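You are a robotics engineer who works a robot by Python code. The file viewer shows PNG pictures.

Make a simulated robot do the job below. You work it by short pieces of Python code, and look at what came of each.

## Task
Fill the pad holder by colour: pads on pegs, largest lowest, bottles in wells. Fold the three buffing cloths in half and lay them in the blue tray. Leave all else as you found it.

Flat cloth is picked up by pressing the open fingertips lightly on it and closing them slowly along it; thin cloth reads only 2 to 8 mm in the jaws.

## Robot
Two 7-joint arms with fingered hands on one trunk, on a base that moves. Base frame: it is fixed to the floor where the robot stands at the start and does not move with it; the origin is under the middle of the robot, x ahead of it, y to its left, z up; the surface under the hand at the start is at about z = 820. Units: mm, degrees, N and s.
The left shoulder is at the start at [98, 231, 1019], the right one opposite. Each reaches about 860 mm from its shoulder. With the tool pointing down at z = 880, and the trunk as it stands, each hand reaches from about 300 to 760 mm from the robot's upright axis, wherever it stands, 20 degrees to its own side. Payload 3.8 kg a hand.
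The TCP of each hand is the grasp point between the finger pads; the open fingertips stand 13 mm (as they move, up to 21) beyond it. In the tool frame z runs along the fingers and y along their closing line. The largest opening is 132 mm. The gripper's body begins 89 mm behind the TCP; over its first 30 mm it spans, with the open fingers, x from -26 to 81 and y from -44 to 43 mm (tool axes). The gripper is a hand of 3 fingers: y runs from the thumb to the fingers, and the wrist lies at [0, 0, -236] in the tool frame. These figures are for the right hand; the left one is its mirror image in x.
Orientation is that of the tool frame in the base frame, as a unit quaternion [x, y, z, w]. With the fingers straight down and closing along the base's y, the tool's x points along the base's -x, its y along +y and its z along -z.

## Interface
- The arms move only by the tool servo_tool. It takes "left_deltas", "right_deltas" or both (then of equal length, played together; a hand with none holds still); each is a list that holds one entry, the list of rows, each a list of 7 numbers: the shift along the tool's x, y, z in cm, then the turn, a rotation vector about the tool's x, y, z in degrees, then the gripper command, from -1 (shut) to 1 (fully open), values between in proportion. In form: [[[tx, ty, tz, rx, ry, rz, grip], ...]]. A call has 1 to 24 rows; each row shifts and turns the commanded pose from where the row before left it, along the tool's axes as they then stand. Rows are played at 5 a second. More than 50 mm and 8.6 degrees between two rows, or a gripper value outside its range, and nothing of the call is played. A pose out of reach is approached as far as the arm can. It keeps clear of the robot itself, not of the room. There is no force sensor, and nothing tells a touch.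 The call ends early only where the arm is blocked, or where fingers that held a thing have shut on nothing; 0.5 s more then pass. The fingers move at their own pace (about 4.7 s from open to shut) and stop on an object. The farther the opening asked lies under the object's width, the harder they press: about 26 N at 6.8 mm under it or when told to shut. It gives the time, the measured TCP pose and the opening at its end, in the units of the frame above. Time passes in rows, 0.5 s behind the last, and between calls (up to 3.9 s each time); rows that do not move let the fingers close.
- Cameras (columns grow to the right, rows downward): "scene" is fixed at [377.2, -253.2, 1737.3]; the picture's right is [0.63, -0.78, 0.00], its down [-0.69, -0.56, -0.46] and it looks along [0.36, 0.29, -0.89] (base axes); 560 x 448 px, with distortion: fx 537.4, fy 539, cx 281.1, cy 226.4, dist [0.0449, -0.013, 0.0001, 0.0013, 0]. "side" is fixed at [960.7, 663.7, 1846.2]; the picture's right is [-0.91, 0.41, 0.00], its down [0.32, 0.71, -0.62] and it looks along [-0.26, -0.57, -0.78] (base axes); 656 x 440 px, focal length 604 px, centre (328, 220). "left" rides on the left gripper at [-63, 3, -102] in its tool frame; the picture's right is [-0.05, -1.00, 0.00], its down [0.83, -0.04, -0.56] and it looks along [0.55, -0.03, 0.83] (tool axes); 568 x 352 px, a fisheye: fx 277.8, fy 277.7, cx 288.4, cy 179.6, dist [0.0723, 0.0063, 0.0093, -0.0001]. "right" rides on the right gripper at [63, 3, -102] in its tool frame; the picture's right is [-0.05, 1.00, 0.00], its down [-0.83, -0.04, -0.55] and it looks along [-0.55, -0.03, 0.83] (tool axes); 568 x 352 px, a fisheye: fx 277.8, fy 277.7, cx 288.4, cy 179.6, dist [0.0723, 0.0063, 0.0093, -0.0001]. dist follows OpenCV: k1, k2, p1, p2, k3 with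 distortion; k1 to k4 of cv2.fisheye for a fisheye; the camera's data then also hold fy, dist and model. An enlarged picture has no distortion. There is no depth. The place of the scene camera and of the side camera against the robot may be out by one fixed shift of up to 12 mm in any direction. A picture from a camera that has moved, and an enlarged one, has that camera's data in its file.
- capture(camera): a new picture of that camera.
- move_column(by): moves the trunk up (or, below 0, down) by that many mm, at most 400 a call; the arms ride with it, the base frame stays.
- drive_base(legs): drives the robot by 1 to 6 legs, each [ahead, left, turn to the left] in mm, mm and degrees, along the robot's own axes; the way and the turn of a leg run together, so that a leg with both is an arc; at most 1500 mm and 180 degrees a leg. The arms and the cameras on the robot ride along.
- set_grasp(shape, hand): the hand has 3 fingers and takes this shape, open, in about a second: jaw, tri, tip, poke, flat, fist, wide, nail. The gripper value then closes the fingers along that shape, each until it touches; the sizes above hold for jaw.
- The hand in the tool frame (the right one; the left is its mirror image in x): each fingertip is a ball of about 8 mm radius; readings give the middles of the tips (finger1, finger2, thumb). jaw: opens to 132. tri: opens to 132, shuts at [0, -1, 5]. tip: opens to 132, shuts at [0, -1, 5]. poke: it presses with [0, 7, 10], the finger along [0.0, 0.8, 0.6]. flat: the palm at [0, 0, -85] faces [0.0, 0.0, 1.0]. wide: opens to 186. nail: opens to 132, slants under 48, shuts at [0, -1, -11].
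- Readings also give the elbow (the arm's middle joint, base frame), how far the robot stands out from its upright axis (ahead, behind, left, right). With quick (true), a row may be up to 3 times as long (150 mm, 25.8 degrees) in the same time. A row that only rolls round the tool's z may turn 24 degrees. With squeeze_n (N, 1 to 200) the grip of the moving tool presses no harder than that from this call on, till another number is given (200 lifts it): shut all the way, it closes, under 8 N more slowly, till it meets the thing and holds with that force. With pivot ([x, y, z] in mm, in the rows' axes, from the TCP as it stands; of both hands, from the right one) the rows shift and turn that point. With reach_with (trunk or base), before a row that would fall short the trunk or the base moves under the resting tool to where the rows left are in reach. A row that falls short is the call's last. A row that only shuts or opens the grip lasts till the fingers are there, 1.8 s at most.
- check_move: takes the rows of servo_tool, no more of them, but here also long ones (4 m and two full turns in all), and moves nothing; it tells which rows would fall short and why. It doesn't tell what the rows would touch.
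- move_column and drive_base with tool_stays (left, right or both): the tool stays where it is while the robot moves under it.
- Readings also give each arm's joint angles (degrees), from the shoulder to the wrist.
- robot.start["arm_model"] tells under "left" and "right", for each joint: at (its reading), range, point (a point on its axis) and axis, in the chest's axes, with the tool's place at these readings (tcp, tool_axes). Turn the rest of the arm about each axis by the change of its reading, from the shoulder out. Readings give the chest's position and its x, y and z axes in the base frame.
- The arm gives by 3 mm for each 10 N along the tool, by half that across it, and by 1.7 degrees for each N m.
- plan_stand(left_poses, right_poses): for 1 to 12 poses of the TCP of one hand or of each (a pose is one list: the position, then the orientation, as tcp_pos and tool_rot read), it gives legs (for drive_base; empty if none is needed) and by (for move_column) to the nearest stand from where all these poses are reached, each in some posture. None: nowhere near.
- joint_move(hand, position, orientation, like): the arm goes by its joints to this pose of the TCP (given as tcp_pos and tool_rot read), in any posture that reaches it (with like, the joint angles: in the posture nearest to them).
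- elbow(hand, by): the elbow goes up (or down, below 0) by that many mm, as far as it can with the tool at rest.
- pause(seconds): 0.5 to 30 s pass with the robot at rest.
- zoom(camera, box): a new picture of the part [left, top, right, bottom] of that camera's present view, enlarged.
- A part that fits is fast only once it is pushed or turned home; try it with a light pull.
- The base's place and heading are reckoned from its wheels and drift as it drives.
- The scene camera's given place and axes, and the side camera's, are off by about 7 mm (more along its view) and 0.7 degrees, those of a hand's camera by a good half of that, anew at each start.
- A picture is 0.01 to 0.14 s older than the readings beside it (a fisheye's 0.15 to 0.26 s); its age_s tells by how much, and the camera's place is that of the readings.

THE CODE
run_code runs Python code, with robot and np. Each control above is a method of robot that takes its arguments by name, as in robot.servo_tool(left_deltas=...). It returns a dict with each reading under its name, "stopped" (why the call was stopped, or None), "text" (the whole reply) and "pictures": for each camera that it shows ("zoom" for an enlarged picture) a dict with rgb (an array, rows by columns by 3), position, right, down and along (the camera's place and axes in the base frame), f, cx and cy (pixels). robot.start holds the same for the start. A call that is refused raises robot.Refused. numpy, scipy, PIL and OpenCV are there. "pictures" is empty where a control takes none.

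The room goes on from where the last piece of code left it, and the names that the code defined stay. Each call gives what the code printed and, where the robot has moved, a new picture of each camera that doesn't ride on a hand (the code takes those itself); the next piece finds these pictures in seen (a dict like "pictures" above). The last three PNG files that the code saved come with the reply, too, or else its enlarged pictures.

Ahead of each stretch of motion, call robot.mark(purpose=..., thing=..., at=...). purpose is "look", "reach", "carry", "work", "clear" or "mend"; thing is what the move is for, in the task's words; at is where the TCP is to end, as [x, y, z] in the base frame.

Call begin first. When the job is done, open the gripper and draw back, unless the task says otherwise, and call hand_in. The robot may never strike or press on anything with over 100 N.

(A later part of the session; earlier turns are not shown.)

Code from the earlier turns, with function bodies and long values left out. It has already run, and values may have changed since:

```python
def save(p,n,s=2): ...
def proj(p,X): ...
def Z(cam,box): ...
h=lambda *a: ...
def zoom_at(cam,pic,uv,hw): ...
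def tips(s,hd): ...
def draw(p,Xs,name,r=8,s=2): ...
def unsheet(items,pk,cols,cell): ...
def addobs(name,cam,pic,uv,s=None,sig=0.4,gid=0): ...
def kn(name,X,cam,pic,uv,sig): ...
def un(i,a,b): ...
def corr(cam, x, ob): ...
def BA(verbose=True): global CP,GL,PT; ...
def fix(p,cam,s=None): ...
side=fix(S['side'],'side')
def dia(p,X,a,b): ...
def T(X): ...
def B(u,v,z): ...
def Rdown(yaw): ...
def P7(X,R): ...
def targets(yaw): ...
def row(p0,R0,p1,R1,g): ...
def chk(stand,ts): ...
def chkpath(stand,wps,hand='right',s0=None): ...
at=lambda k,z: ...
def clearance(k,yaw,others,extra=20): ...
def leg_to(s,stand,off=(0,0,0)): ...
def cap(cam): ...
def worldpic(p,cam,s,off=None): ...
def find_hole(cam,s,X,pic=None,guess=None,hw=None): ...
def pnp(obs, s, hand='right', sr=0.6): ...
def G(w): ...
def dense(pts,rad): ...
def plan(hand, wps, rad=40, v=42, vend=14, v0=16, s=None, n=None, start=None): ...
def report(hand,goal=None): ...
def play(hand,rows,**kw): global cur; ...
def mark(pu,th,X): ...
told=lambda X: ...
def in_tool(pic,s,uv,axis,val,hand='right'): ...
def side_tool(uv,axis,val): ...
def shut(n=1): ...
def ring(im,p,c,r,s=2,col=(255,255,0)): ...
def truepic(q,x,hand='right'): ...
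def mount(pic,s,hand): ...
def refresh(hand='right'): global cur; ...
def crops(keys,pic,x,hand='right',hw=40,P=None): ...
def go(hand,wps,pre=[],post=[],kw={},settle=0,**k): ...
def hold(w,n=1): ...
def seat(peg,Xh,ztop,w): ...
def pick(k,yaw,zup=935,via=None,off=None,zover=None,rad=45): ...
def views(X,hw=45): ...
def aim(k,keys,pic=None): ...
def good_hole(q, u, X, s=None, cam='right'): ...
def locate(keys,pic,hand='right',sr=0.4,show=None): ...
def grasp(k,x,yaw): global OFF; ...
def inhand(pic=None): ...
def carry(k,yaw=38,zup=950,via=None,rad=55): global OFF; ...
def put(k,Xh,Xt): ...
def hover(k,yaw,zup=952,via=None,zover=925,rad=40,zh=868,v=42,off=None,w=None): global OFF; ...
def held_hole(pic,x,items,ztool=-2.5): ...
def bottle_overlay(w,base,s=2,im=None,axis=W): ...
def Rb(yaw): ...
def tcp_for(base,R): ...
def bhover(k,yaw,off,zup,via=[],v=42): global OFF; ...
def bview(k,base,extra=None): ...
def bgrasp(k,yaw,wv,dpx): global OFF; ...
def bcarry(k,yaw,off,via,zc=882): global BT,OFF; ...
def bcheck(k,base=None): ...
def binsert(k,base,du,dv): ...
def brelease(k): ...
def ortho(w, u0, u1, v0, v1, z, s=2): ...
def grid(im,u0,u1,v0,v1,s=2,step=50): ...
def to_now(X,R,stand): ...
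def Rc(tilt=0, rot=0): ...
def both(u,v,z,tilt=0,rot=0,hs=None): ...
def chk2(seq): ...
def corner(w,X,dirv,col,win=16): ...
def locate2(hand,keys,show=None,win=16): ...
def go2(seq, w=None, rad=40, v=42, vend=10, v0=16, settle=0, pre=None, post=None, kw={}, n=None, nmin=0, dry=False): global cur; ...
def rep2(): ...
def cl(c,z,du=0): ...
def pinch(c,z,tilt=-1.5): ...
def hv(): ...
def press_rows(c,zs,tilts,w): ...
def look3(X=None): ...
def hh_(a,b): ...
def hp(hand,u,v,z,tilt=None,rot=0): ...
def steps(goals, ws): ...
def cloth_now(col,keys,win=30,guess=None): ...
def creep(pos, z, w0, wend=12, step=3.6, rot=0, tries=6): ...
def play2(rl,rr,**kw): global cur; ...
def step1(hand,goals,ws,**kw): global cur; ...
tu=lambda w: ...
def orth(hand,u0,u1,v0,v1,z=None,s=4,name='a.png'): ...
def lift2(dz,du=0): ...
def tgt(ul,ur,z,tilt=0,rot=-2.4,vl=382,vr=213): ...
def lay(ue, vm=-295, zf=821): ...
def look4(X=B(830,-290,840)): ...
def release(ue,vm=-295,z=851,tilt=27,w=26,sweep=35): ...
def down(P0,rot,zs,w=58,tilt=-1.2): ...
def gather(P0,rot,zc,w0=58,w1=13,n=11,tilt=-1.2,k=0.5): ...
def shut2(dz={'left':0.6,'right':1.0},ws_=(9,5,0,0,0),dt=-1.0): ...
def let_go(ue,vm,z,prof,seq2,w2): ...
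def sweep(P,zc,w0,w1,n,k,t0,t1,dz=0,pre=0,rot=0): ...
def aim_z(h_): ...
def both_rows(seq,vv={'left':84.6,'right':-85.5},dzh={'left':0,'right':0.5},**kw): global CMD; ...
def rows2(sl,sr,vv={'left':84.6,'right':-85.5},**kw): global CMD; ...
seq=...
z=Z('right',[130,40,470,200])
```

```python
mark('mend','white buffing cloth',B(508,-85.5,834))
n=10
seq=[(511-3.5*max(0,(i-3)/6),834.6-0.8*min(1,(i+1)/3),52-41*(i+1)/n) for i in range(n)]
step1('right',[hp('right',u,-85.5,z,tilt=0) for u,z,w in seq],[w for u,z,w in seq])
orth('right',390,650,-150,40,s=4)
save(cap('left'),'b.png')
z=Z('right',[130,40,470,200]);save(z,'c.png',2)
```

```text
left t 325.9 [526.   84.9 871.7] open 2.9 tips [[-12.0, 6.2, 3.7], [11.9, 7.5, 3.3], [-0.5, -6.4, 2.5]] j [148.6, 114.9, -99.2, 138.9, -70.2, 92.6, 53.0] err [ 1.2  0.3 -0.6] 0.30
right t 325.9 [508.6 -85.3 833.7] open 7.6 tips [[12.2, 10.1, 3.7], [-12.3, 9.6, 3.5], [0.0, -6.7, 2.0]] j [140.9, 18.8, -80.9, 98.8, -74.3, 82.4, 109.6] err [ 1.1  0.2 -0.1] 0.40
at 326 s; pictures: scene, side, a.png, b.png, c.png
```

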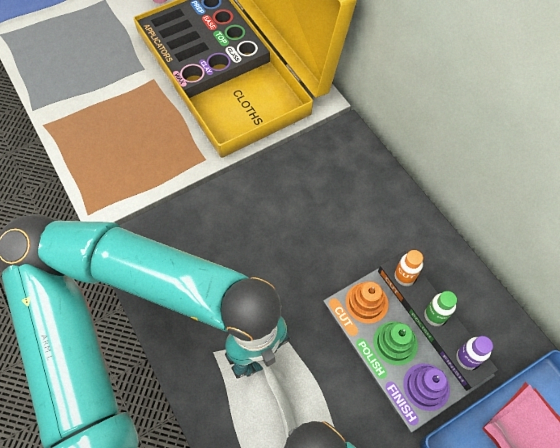

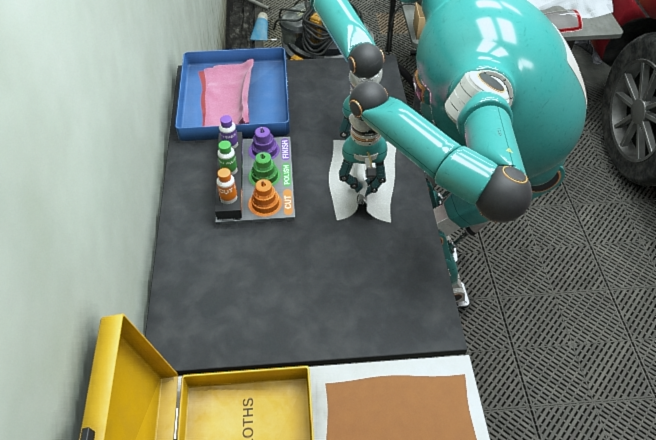

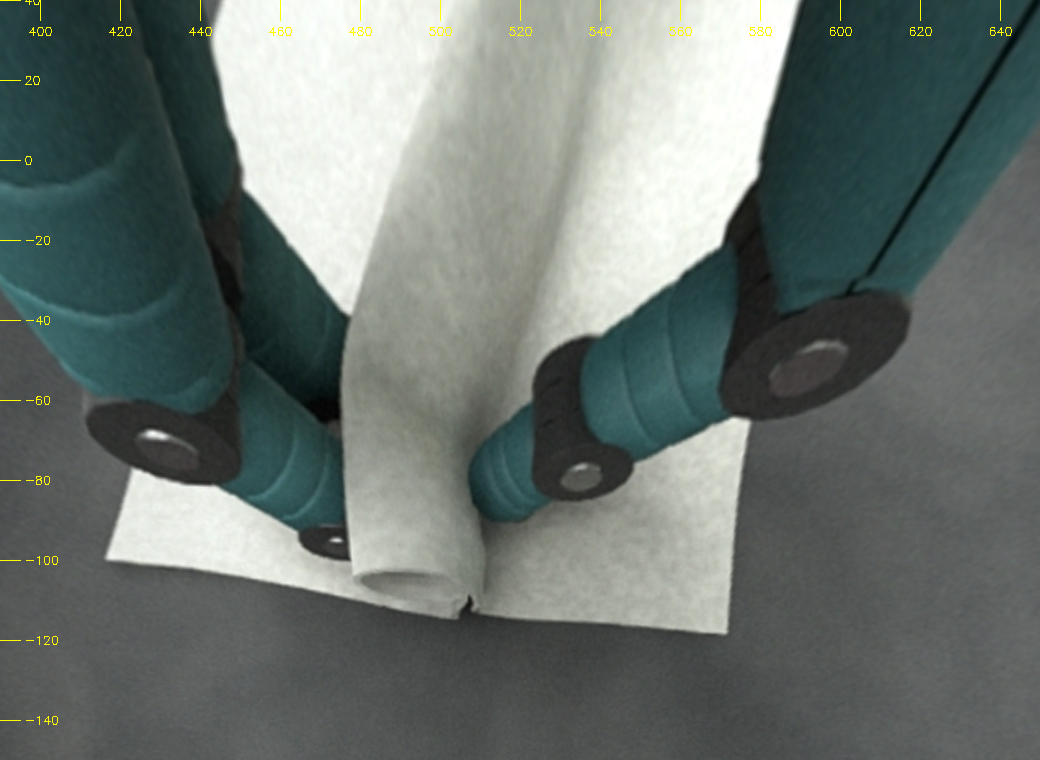

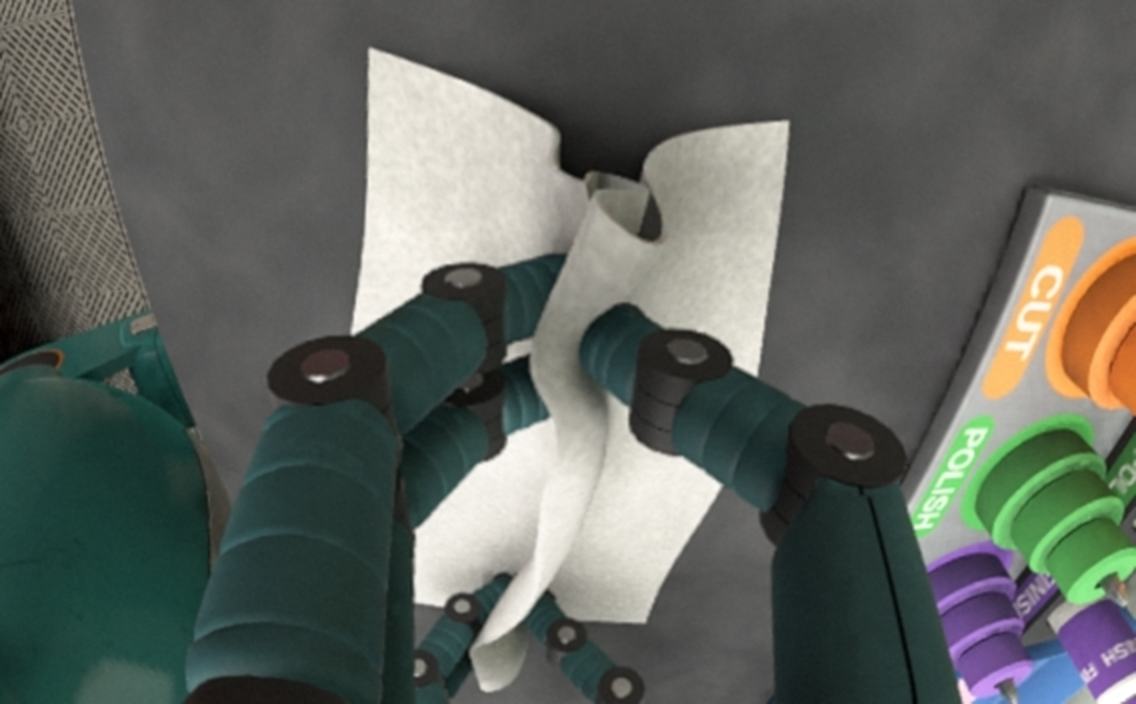

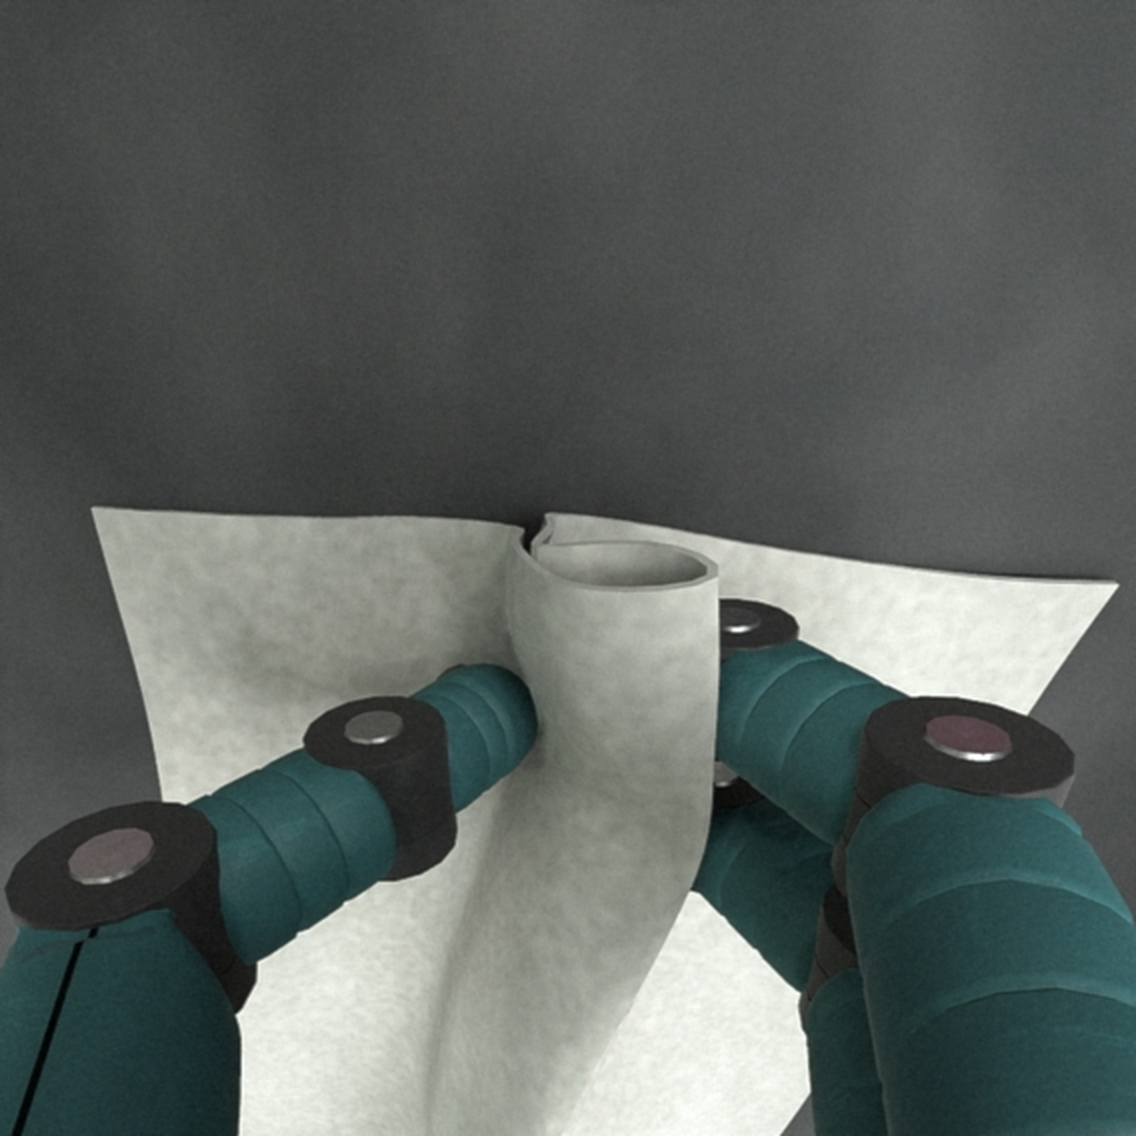

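```python
mark('mend','white buffing cloth',B(528,-85.5,833))
n=9
seq=[(507.5,832.0,-3,11)]+[(507.5+20*(i+1)/n,832.0+0.6*(i+1)/n,-3,11+35*(i+1)/n) for i in range(n)]
step1('right',[hp('right',u,-85.5,z,tilt=t) for u,z,t,w in seq],[w for u,z,t,w in seq])
orth('right',390,650,-150,40,s=4)
save(cap('left'),'b.png')
z=Z('right',[130,40,470,200]);save(z,'c.png',2)
```

```text
left t 328.6 [525.7  84.7 871.9] open 2.9 tips [[-12.0, 6.2, 3.7], [11.9, 7.5, 3.3], [-0.5, -6.4, 2.5]] j [148.6, 114.9, -99.2, 138.9, -70.2, 92.6, 53.0] err [ 0.9  0.1 -0.4] 0.30
right t 328.6 [527.8 -85.  834.7] open 49.3 tips [[12.6, 30.8, 6.2], [-12.3, 30.9, 6.2], [-0.5, -36.7, 4.2]] j [138.9, 19.5, -80.5, 94.2, -72.5, 83.6, 103.9] err [0.3 0.5 2.1] 0.40
at 329 s; pictures: scene, side, a.png, b.png, c.png
```

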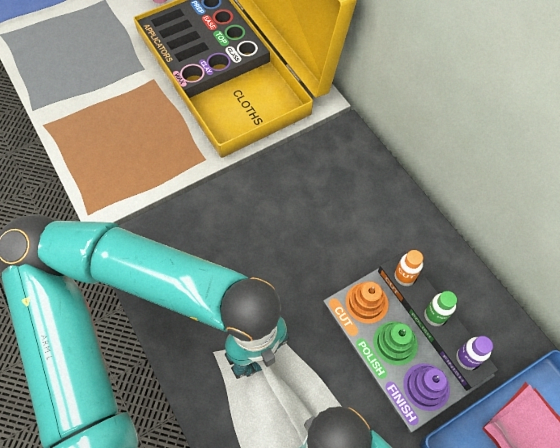

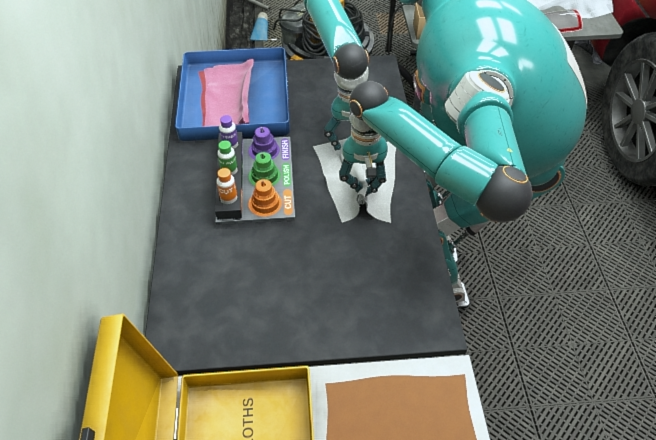

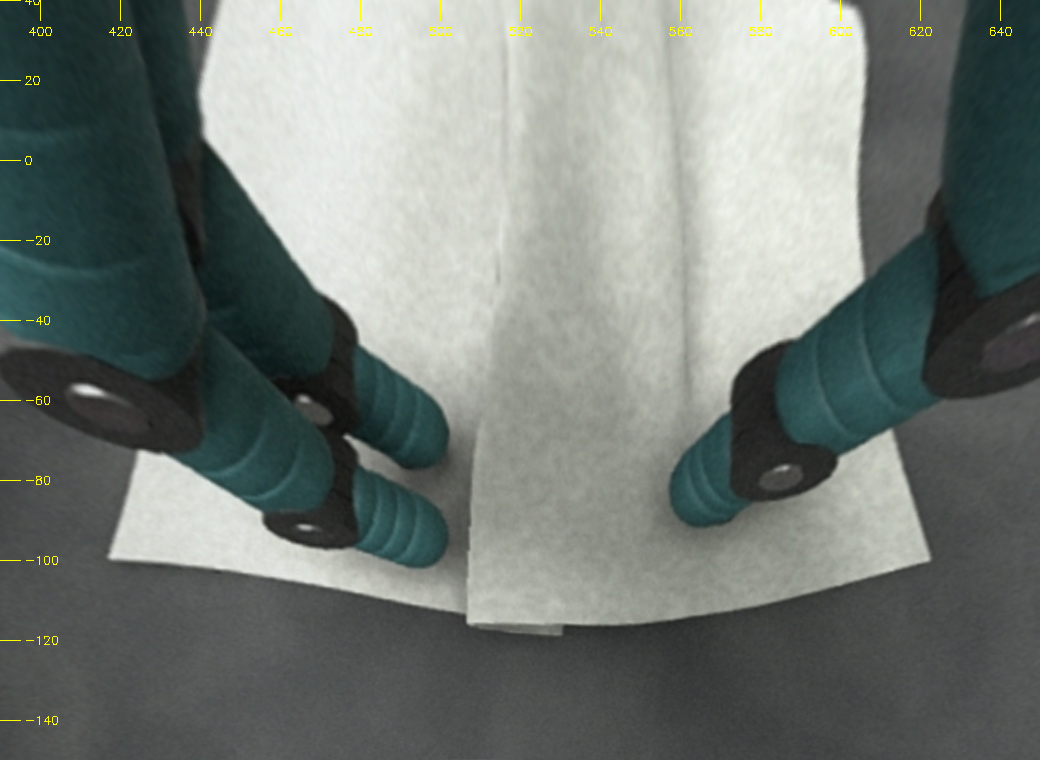

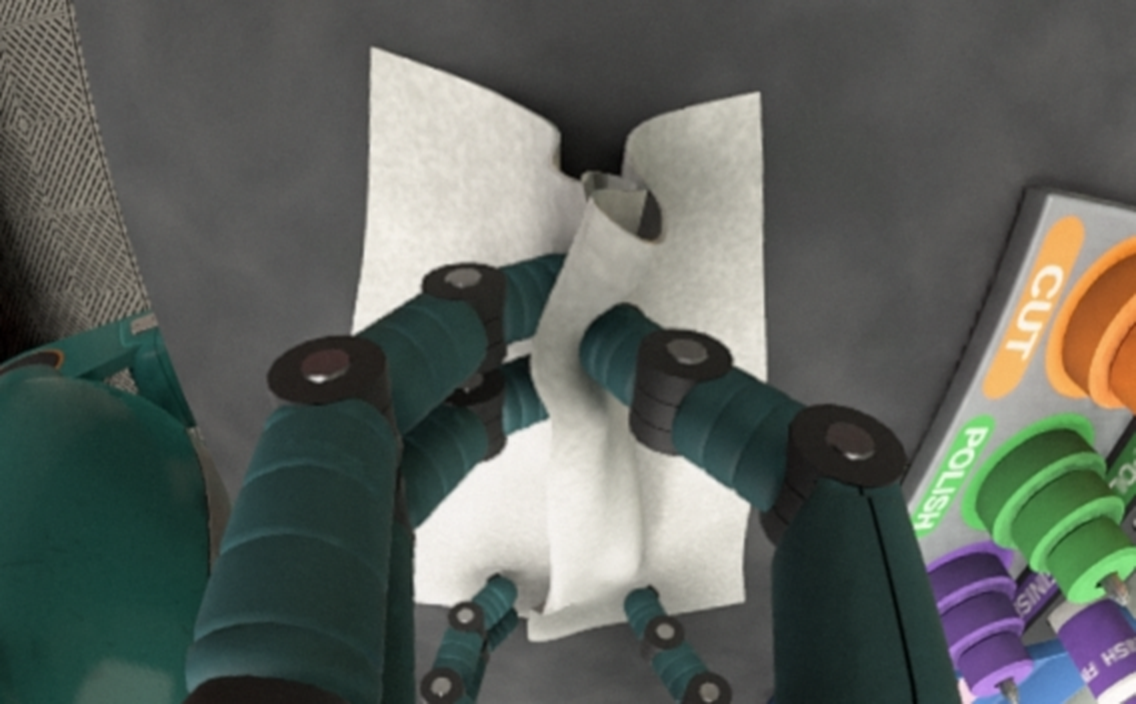

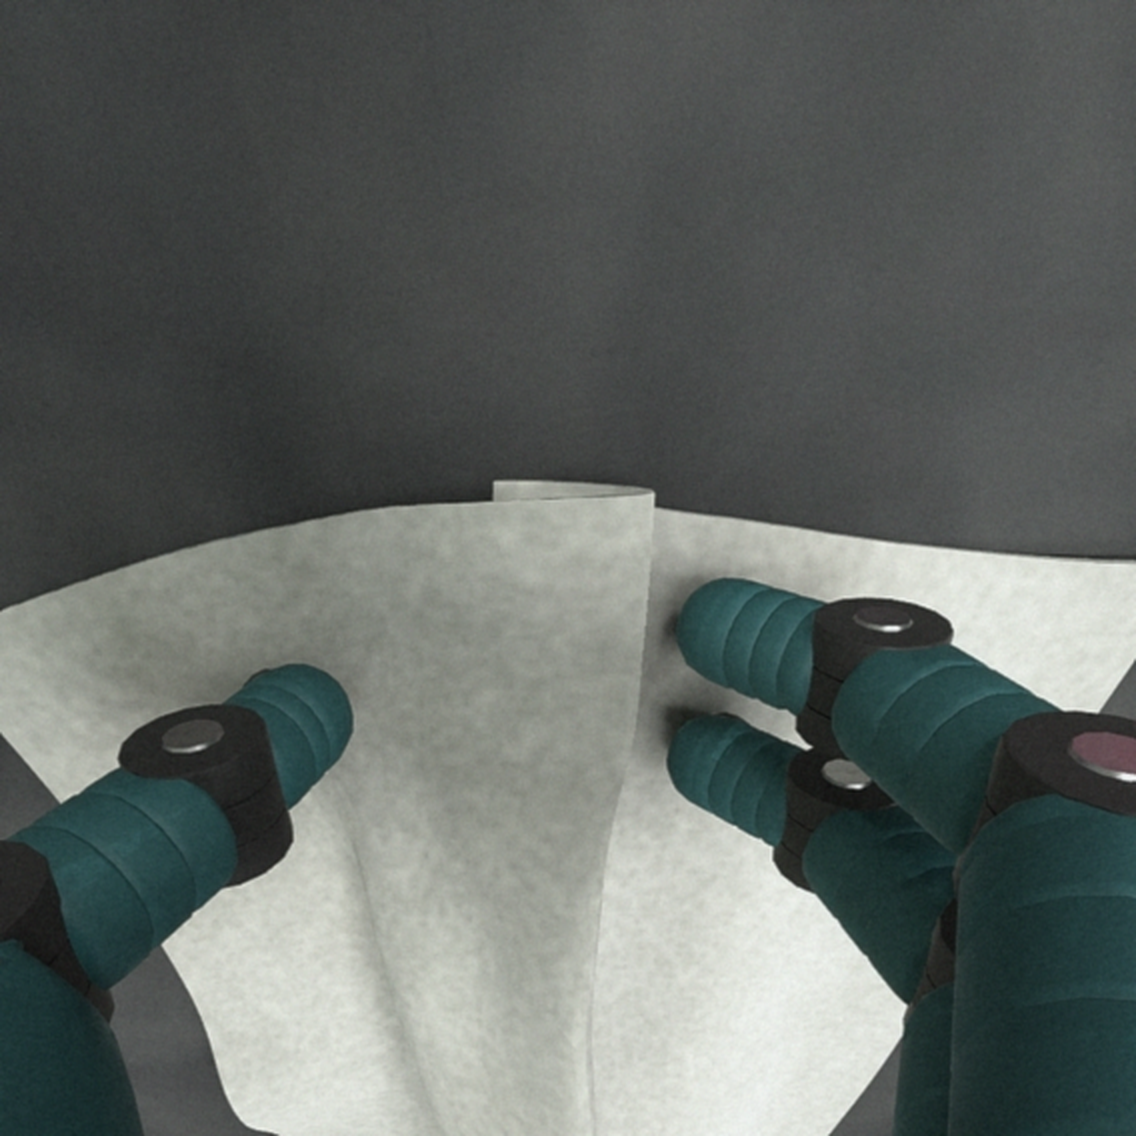

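```python
mark('mend','white buffing cloth',B(556,-85.5,833))
seq=[(526,833.4,-3,52),(524.5,833.6,-2.5,56),(524.5,833.2,0,56),(524.5,832.5,2.2,56)]+[(524.5+32*(i+1)/8,832.5,2.2,56) for i in range(8)]
step1('right',[hp('right',u,-85.5,z,tilt=t) for u,z,t,w in seq],[w for u,z,t,w in seq])
orth('right',390,650,-150,40,s=4)
save(cap('left'),'b.png')
z=Z('right',[130,40,470,200]);save(z,'c.png',2)
```

```text
left t 331.4 [525.5  84.6 872. ] open 2.9 tips [[-12.0, 6.2, 3.7], [11.9, 7.5, 3.3], [-0.5, -6.4, 2.5]] j [148.6, 115.0, -99.2, 138.9, -70.2, 92.6, 53.0] err [ 0.7  0.  -0.3] 0.30
right t 331.4 [555.  -85.3 834.9] open 54.7 tips [[12.3, 34.9, 5.3], [-11.6, 36.1, 5.5], [0.1, -37.3, 4.8]] j [139.7, 20.0, -81.9, 92.7, -75.8, 83.7, 102.2] err [-1.5  0.2  2.4] 0.52
at 332 s; pictures: scene, side, a.png, b.png, c.png
```

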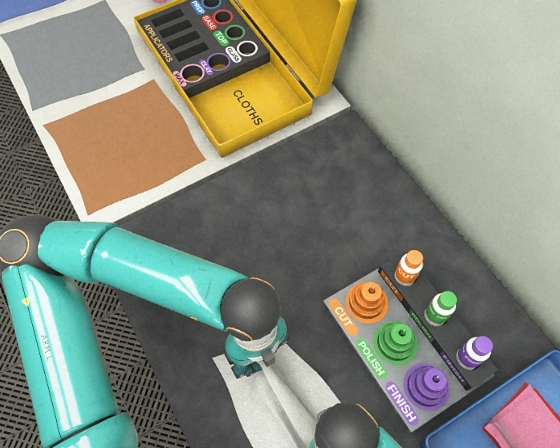

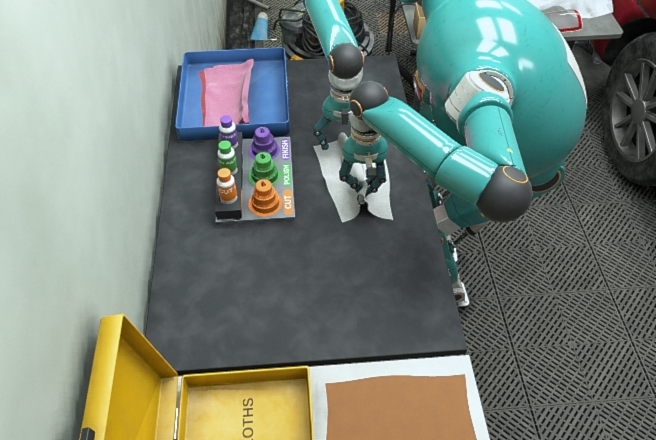

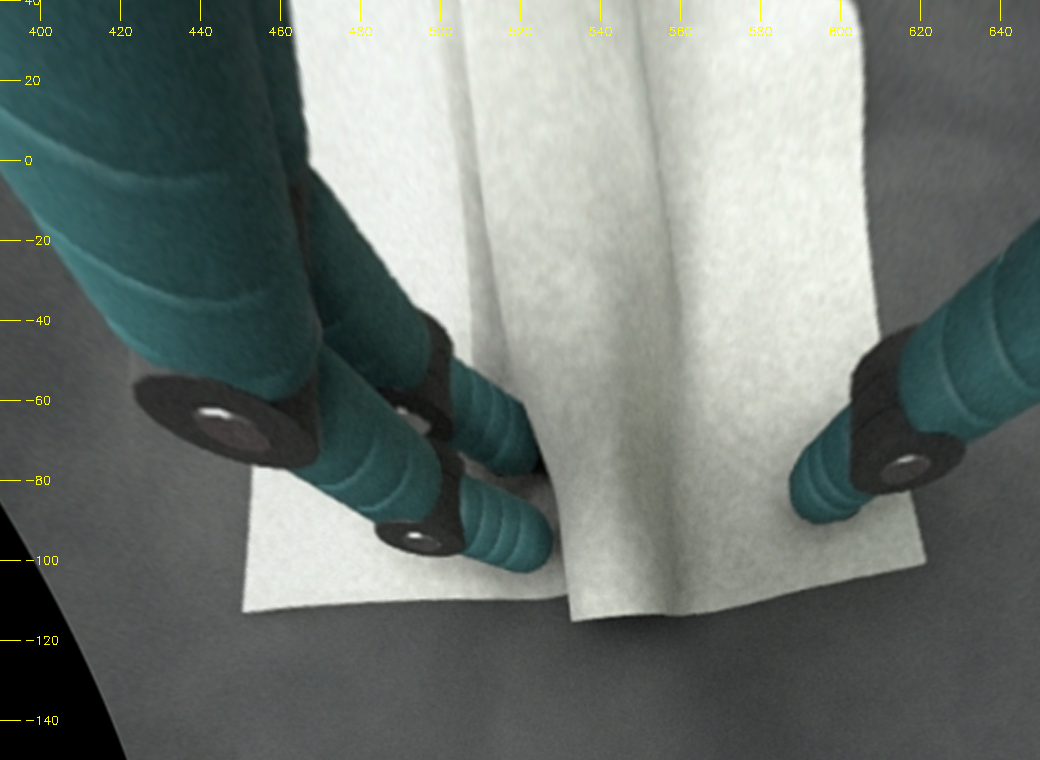

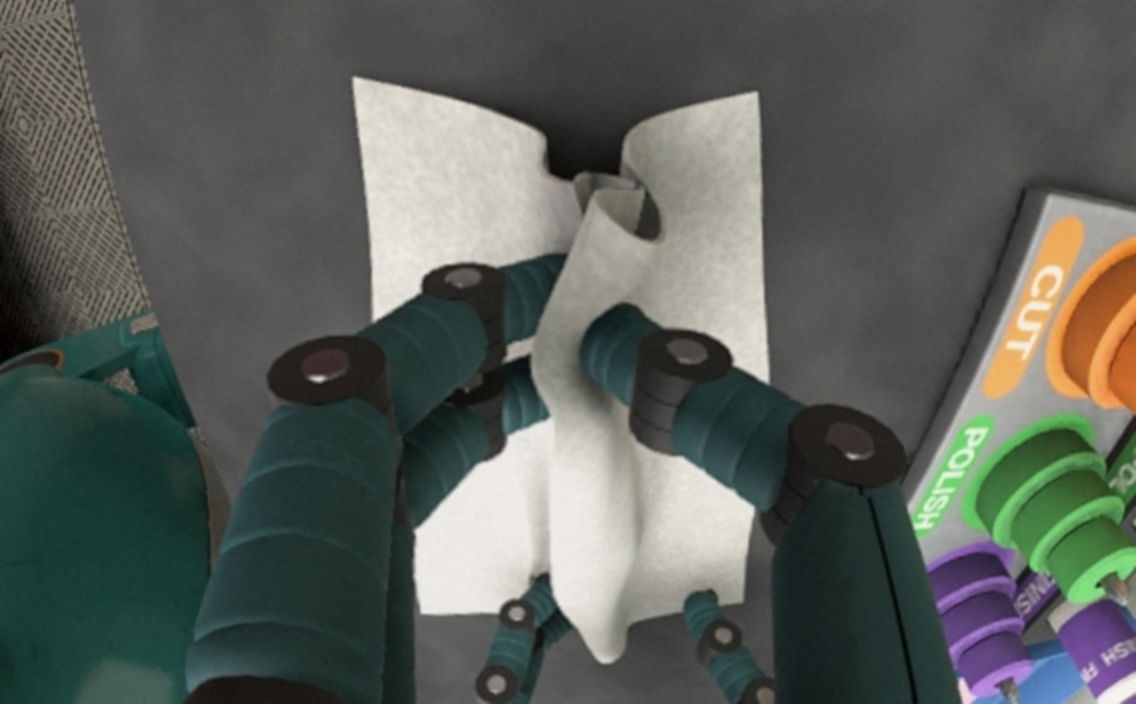

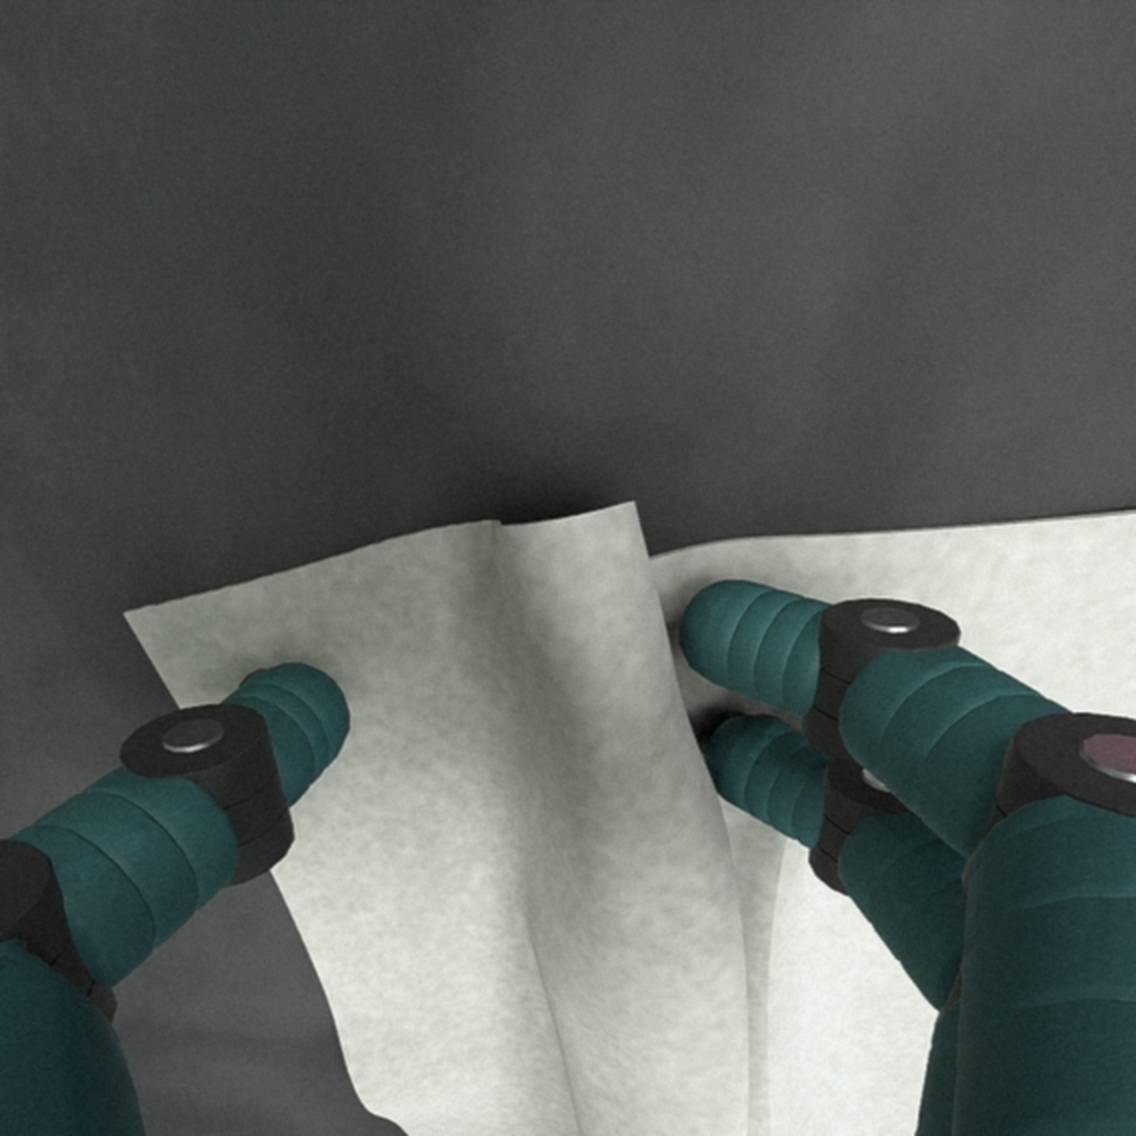

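```python
mark('mend','white buffing cloth',B(530,-85.5,834))
n=11
seq=[(556.5-26.5*(i+1)/n,833.0+0.4*min(1,(i+1)/3),2.2+1.0*min(1,(i+1)/3),56-45*(i+1)/n) for i in range(n)]
step1('right',[hp('right',u,-85.5,z,tilt=t) for u,z,t,w in seq],[w for u,z,t,w in seq])
orth('right',390,650,-150,40,s=4)
save(cap('left'),'b.png')
z=Z('right',[130,40,470,200]);save(z,'c.png',2)
```

```text
left t 334.6 [525.9  84.7 871.9] open 2.9 tips [[-12.0, 6.2, 3.7], [11.9, 7.5, 3.3], [-0.5, -6.4, 2.5]] j [148.8, 115.0, -99.0, 138.8, -70.0, 92.8, 53.0] err [ 1.1  0.1 -0.4] 0.30
right t 334.6 [531.6 -85.7 832.7] open 13.3 tips [[11.8, 10.3, 4.2], [-12.0, 12.7, 3.7], [-0.6, -9.0, 2.0]] j [142.0, 19.5, -82.7, 97.4, -75.9, 81.9, 107.6] err [ 1.6 -0.2 -0.7] 0.30
at 335 s; pictures: scene, side, a.png, b.png, c.png
```

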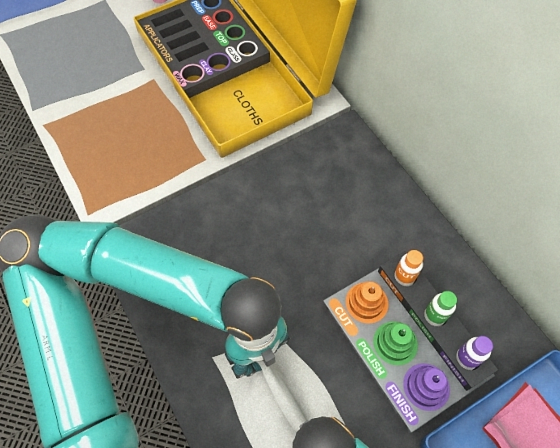

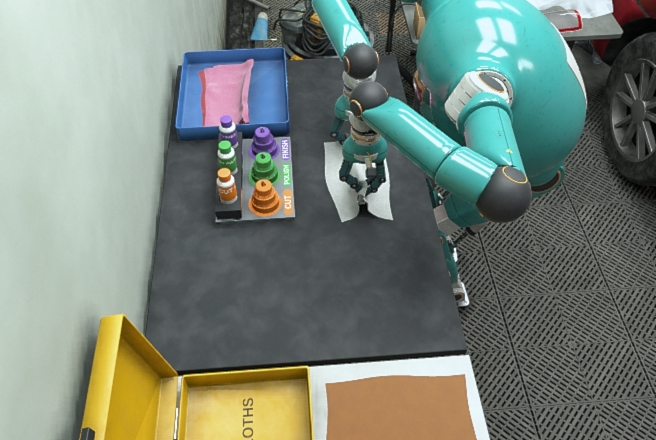

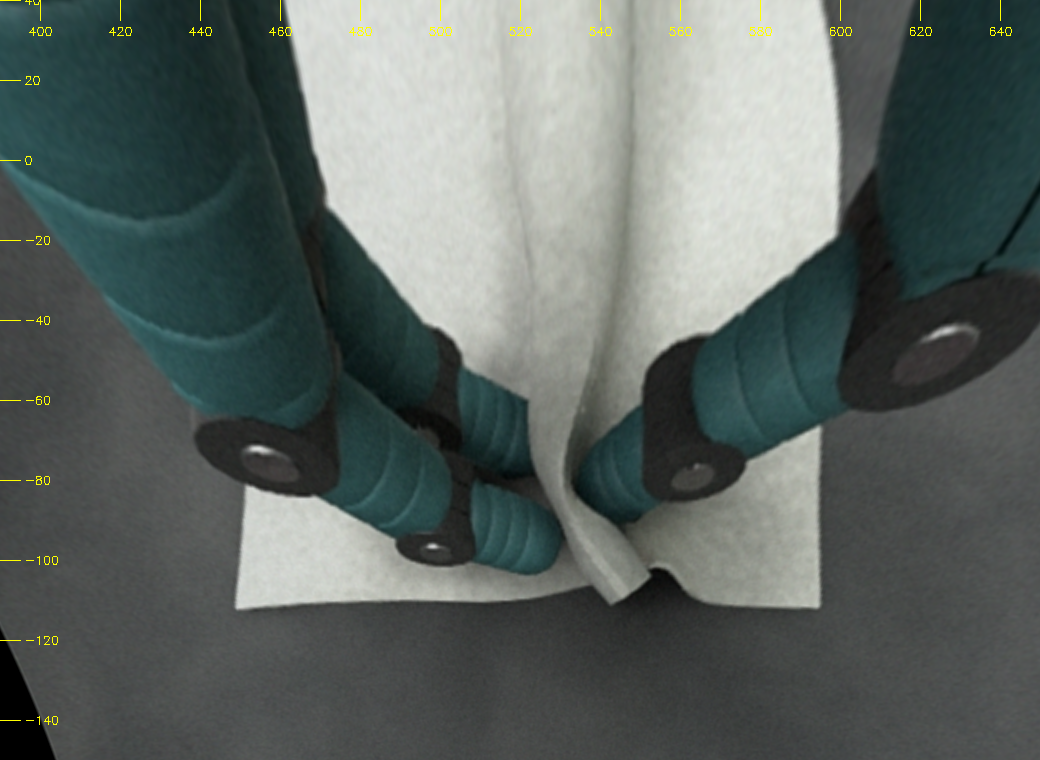

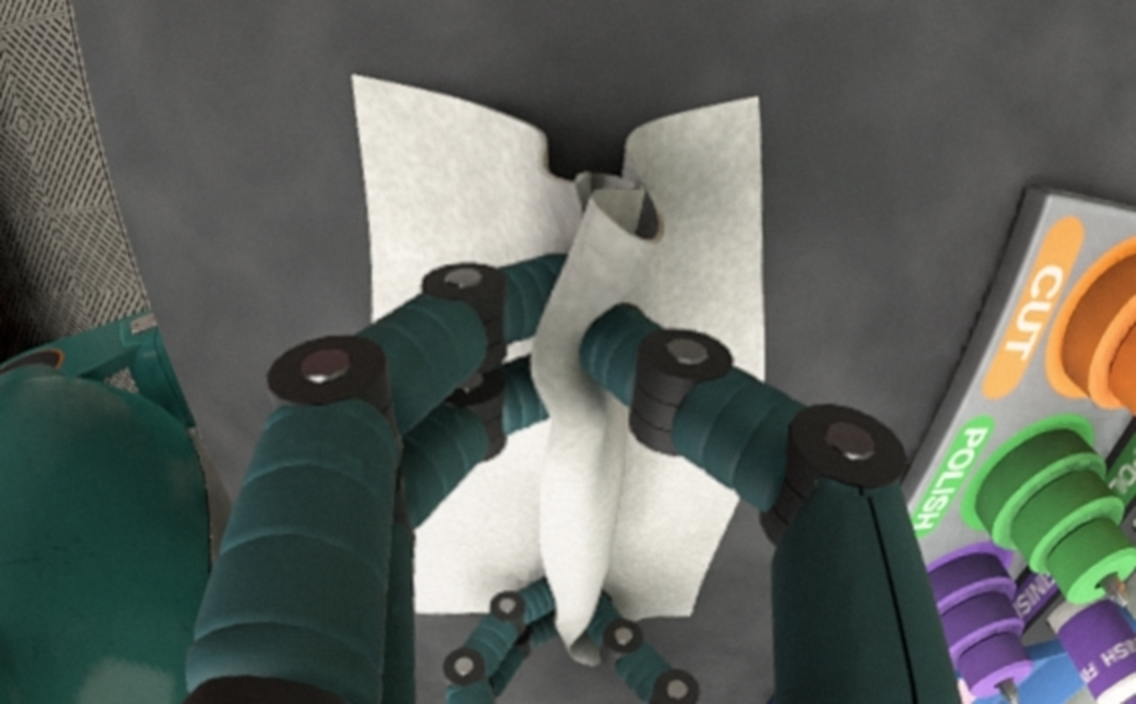

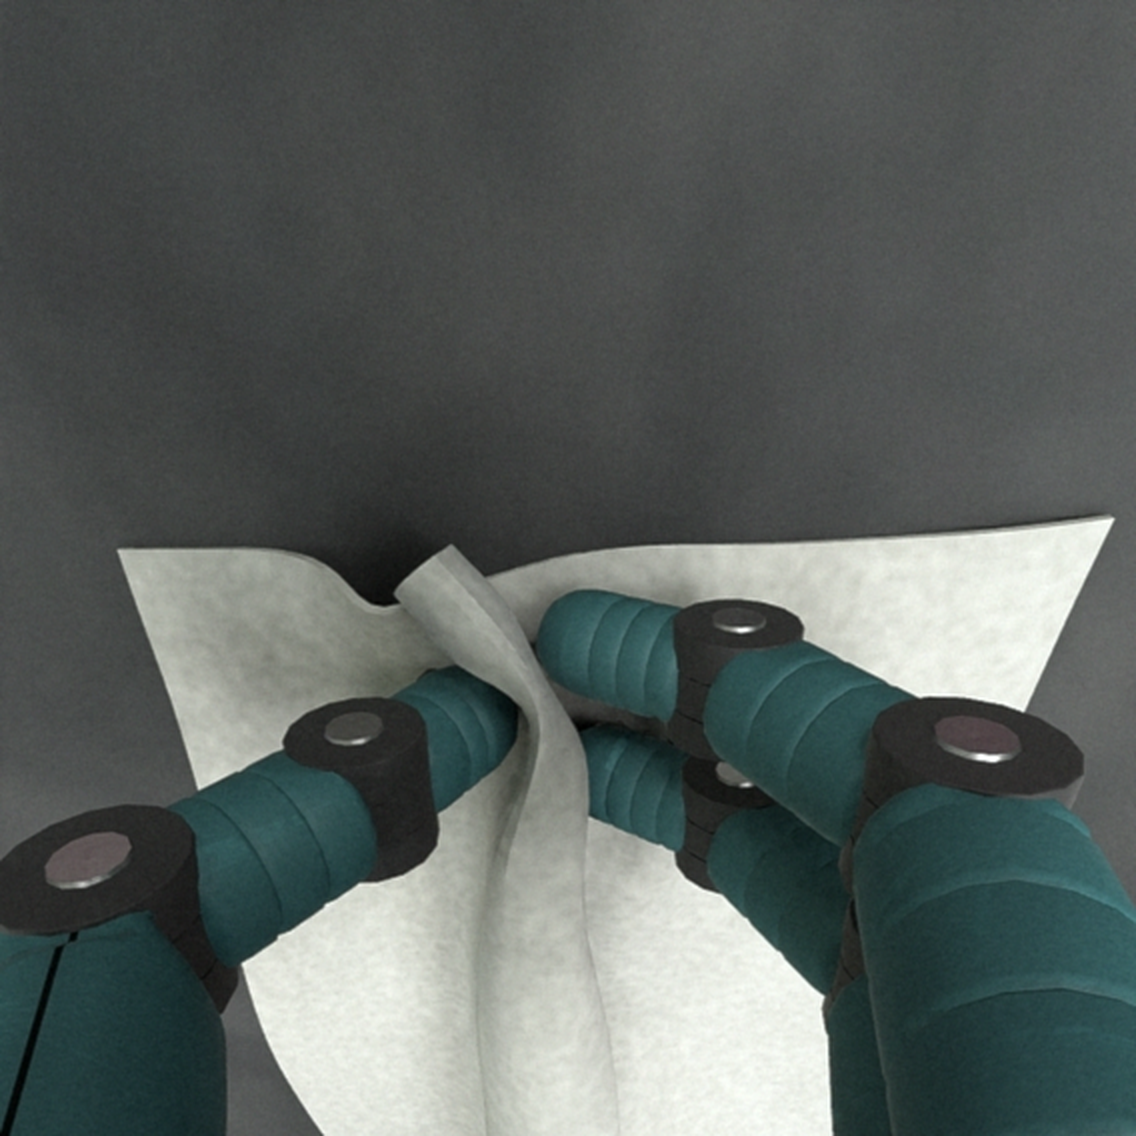

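```python
mark('mend','white buffing cloth',B(530,-85.5,866))
seq=[(530,833.0,2.5,8),(530,832.8,1.5,4),(530,832.8,1,0),(530,832.8,0.5,0),(530,832.8,0.5,0),(530,833,0.5,0),(530,835.5,0.3,0),(530,840,0,0),(530,846,0,0),(530,853,0,0),(530,859,0,0),(530,862,0,0),(530,862,0,0)]
step1('right',[hp('right',u,-85.5,z,tilt=t) for u,z,t,w in seq],[w for u,z,t,w in seq],squeeze_n=10)
orth('right',390,650,-150,40,s=4)
save(cap('left'),'b.png')
z=Z('right',[130,40,470,200]);save(z,'c.png',2)
```

```text
left t 337.6 [526.   84.7 871.8] open 2.9 tips [[-12.0, 6.2, 3.7], [11.9, 7.5, 3.3], [-0.5, -6.4, 2.5]] j [148.7, 115.0, -99.0, 138.8, -70.0, 92.8, 53.0] err [ 1.2  0.1 -0.5] 0.30
right t 337.6 [530.9 -85.4 861.4] open 6.5 tips [[12.1, 7.1, 4.0], [-12.3, 9.8, 4.0], [-0.8, -7.9, 2.6]] j [142.8, 20.4, -79.7, 94.3, -71.2, 85.0, 104.4] err [ 0.9  0.1 -0.6] 0.21
at 338 s; pictures: scene, side, a.png, b.png, c.png
```

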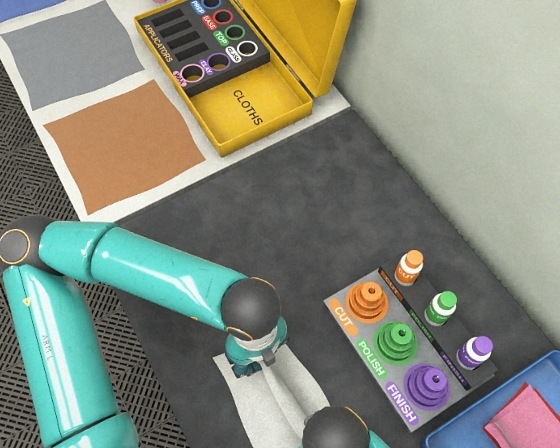

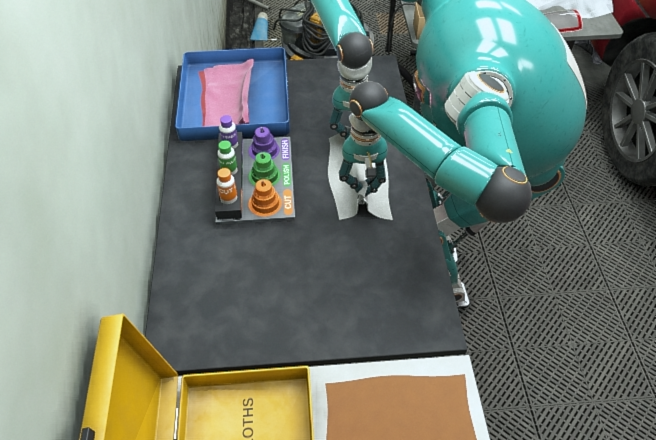

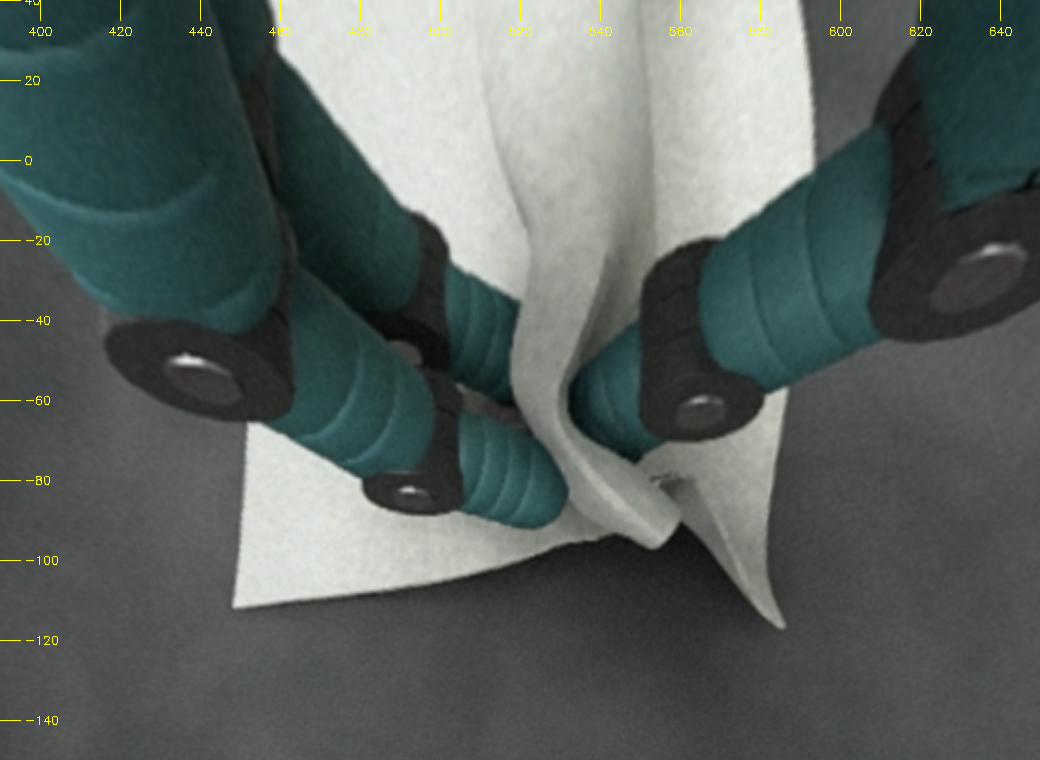

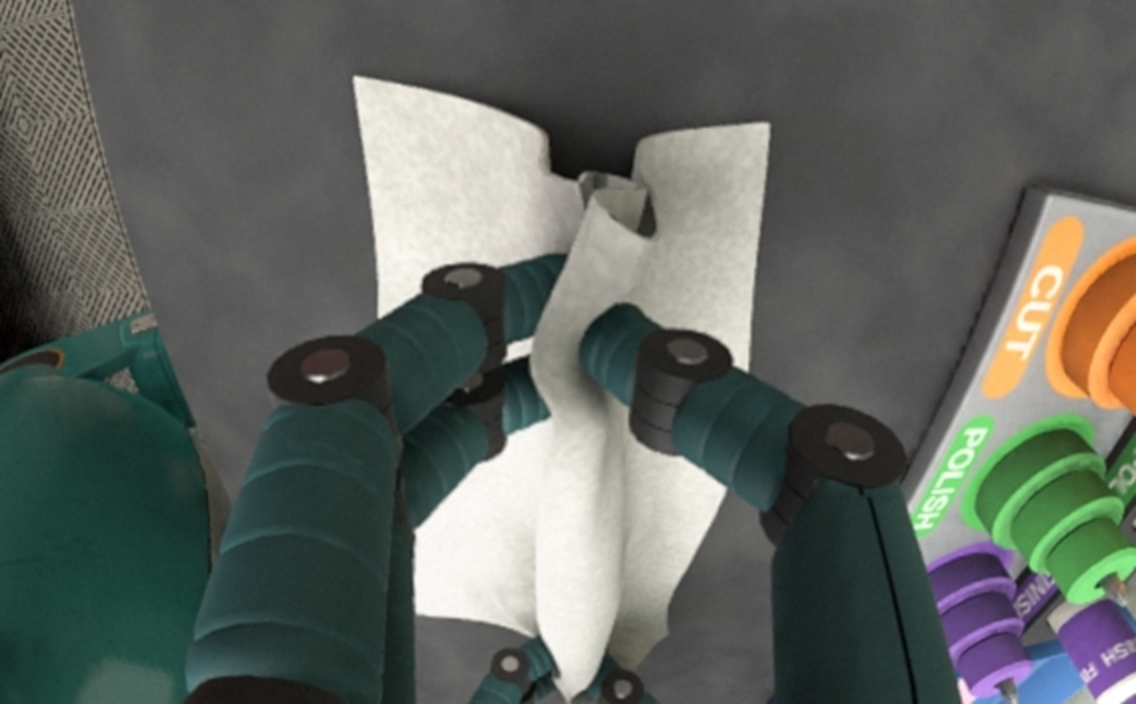

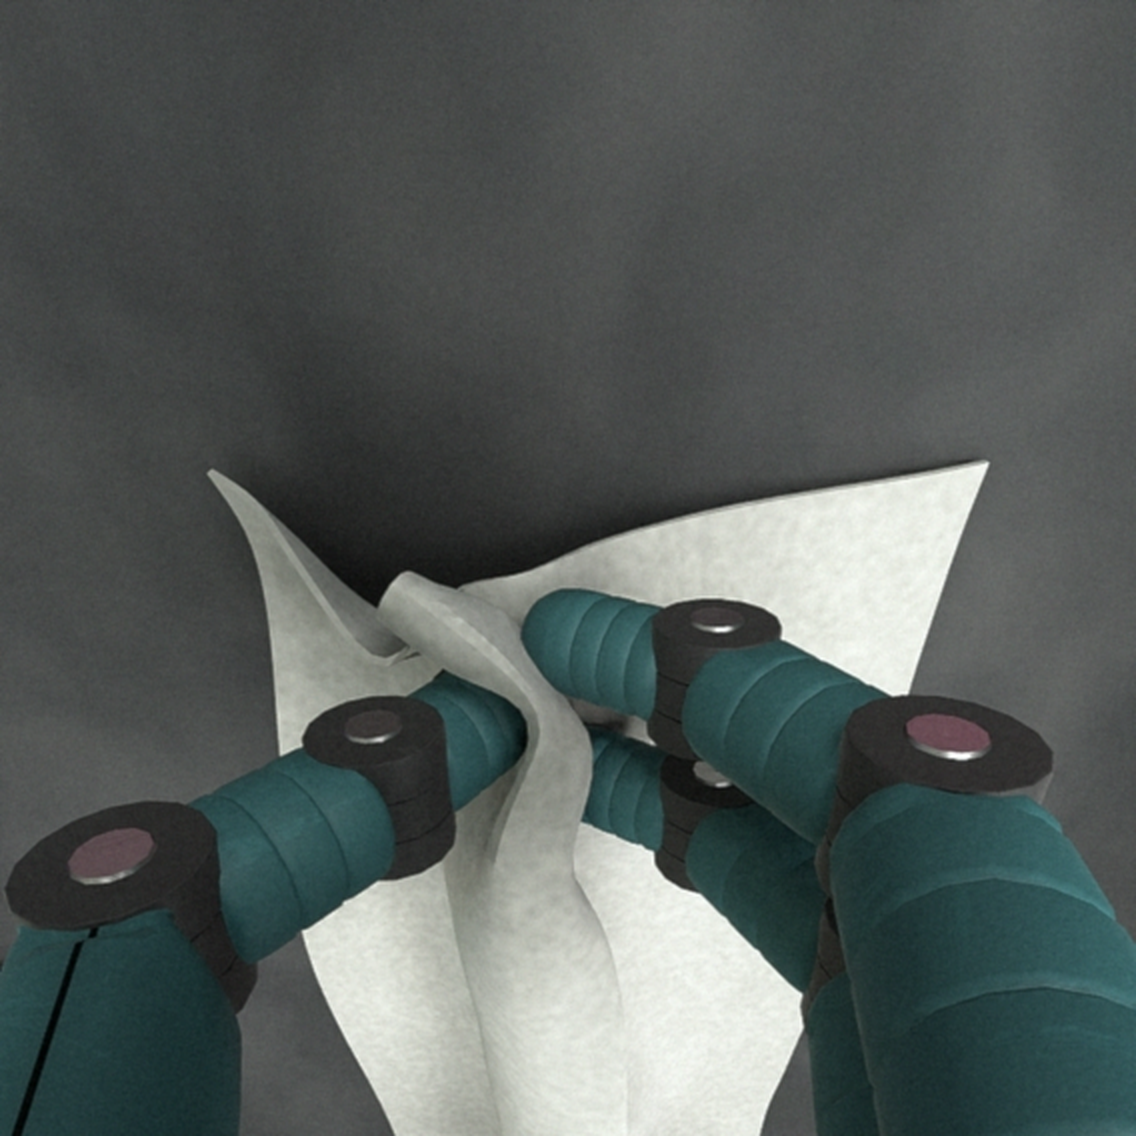

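```python
mark('mend','white buffing cloth',B(528,0,836))
zl=[871,870,868,864,859,853,847,842,838.5,836.5,836]
zr=[861,860,859,857,854,850,846,842,838.5,836.5,836.3]
rows2([(526,z,-1,56) for z in zl],[(530,z,-1,56) for z in zr],squeeze_n=200)
def look5():
    orth('left',370,690,-30,160,s=3.4)
    orth('right',370,690,-150,40,s=3.4,name='b.png')
    z=zoom_at('side',cap('side'),proj(side,B(525,40,825)),55);save(z,'c.png',2)
look5()
```

```text
left t 340.0 [527.5  84.7 836. ] open 55.8 tips [[-12.0, 35.9, 5.4], [11.9, 36.0, 5.4], [0.5, -36.9, 4.4]] j [143.3, 114.1, -101.9, 139.9, -74.8, 87.3, 52.9] err [ 1.5  0.1 -0. ] 0.24
right t 340.0 [531.  -85.6 835.8] open 56.2 tips [[11.9, 36.2, 5.4], [-11.9, 36.1, 4.9], [0.3, -36.9, 4.2]] j [140.3, 19.8, -81.3, 94.8, -72.9, 83.0, 104.5] err [ 1.  -0.1 -0.5] 0.18
at 340 s; pictures: scene, side, a.png, b.png, c.png
```

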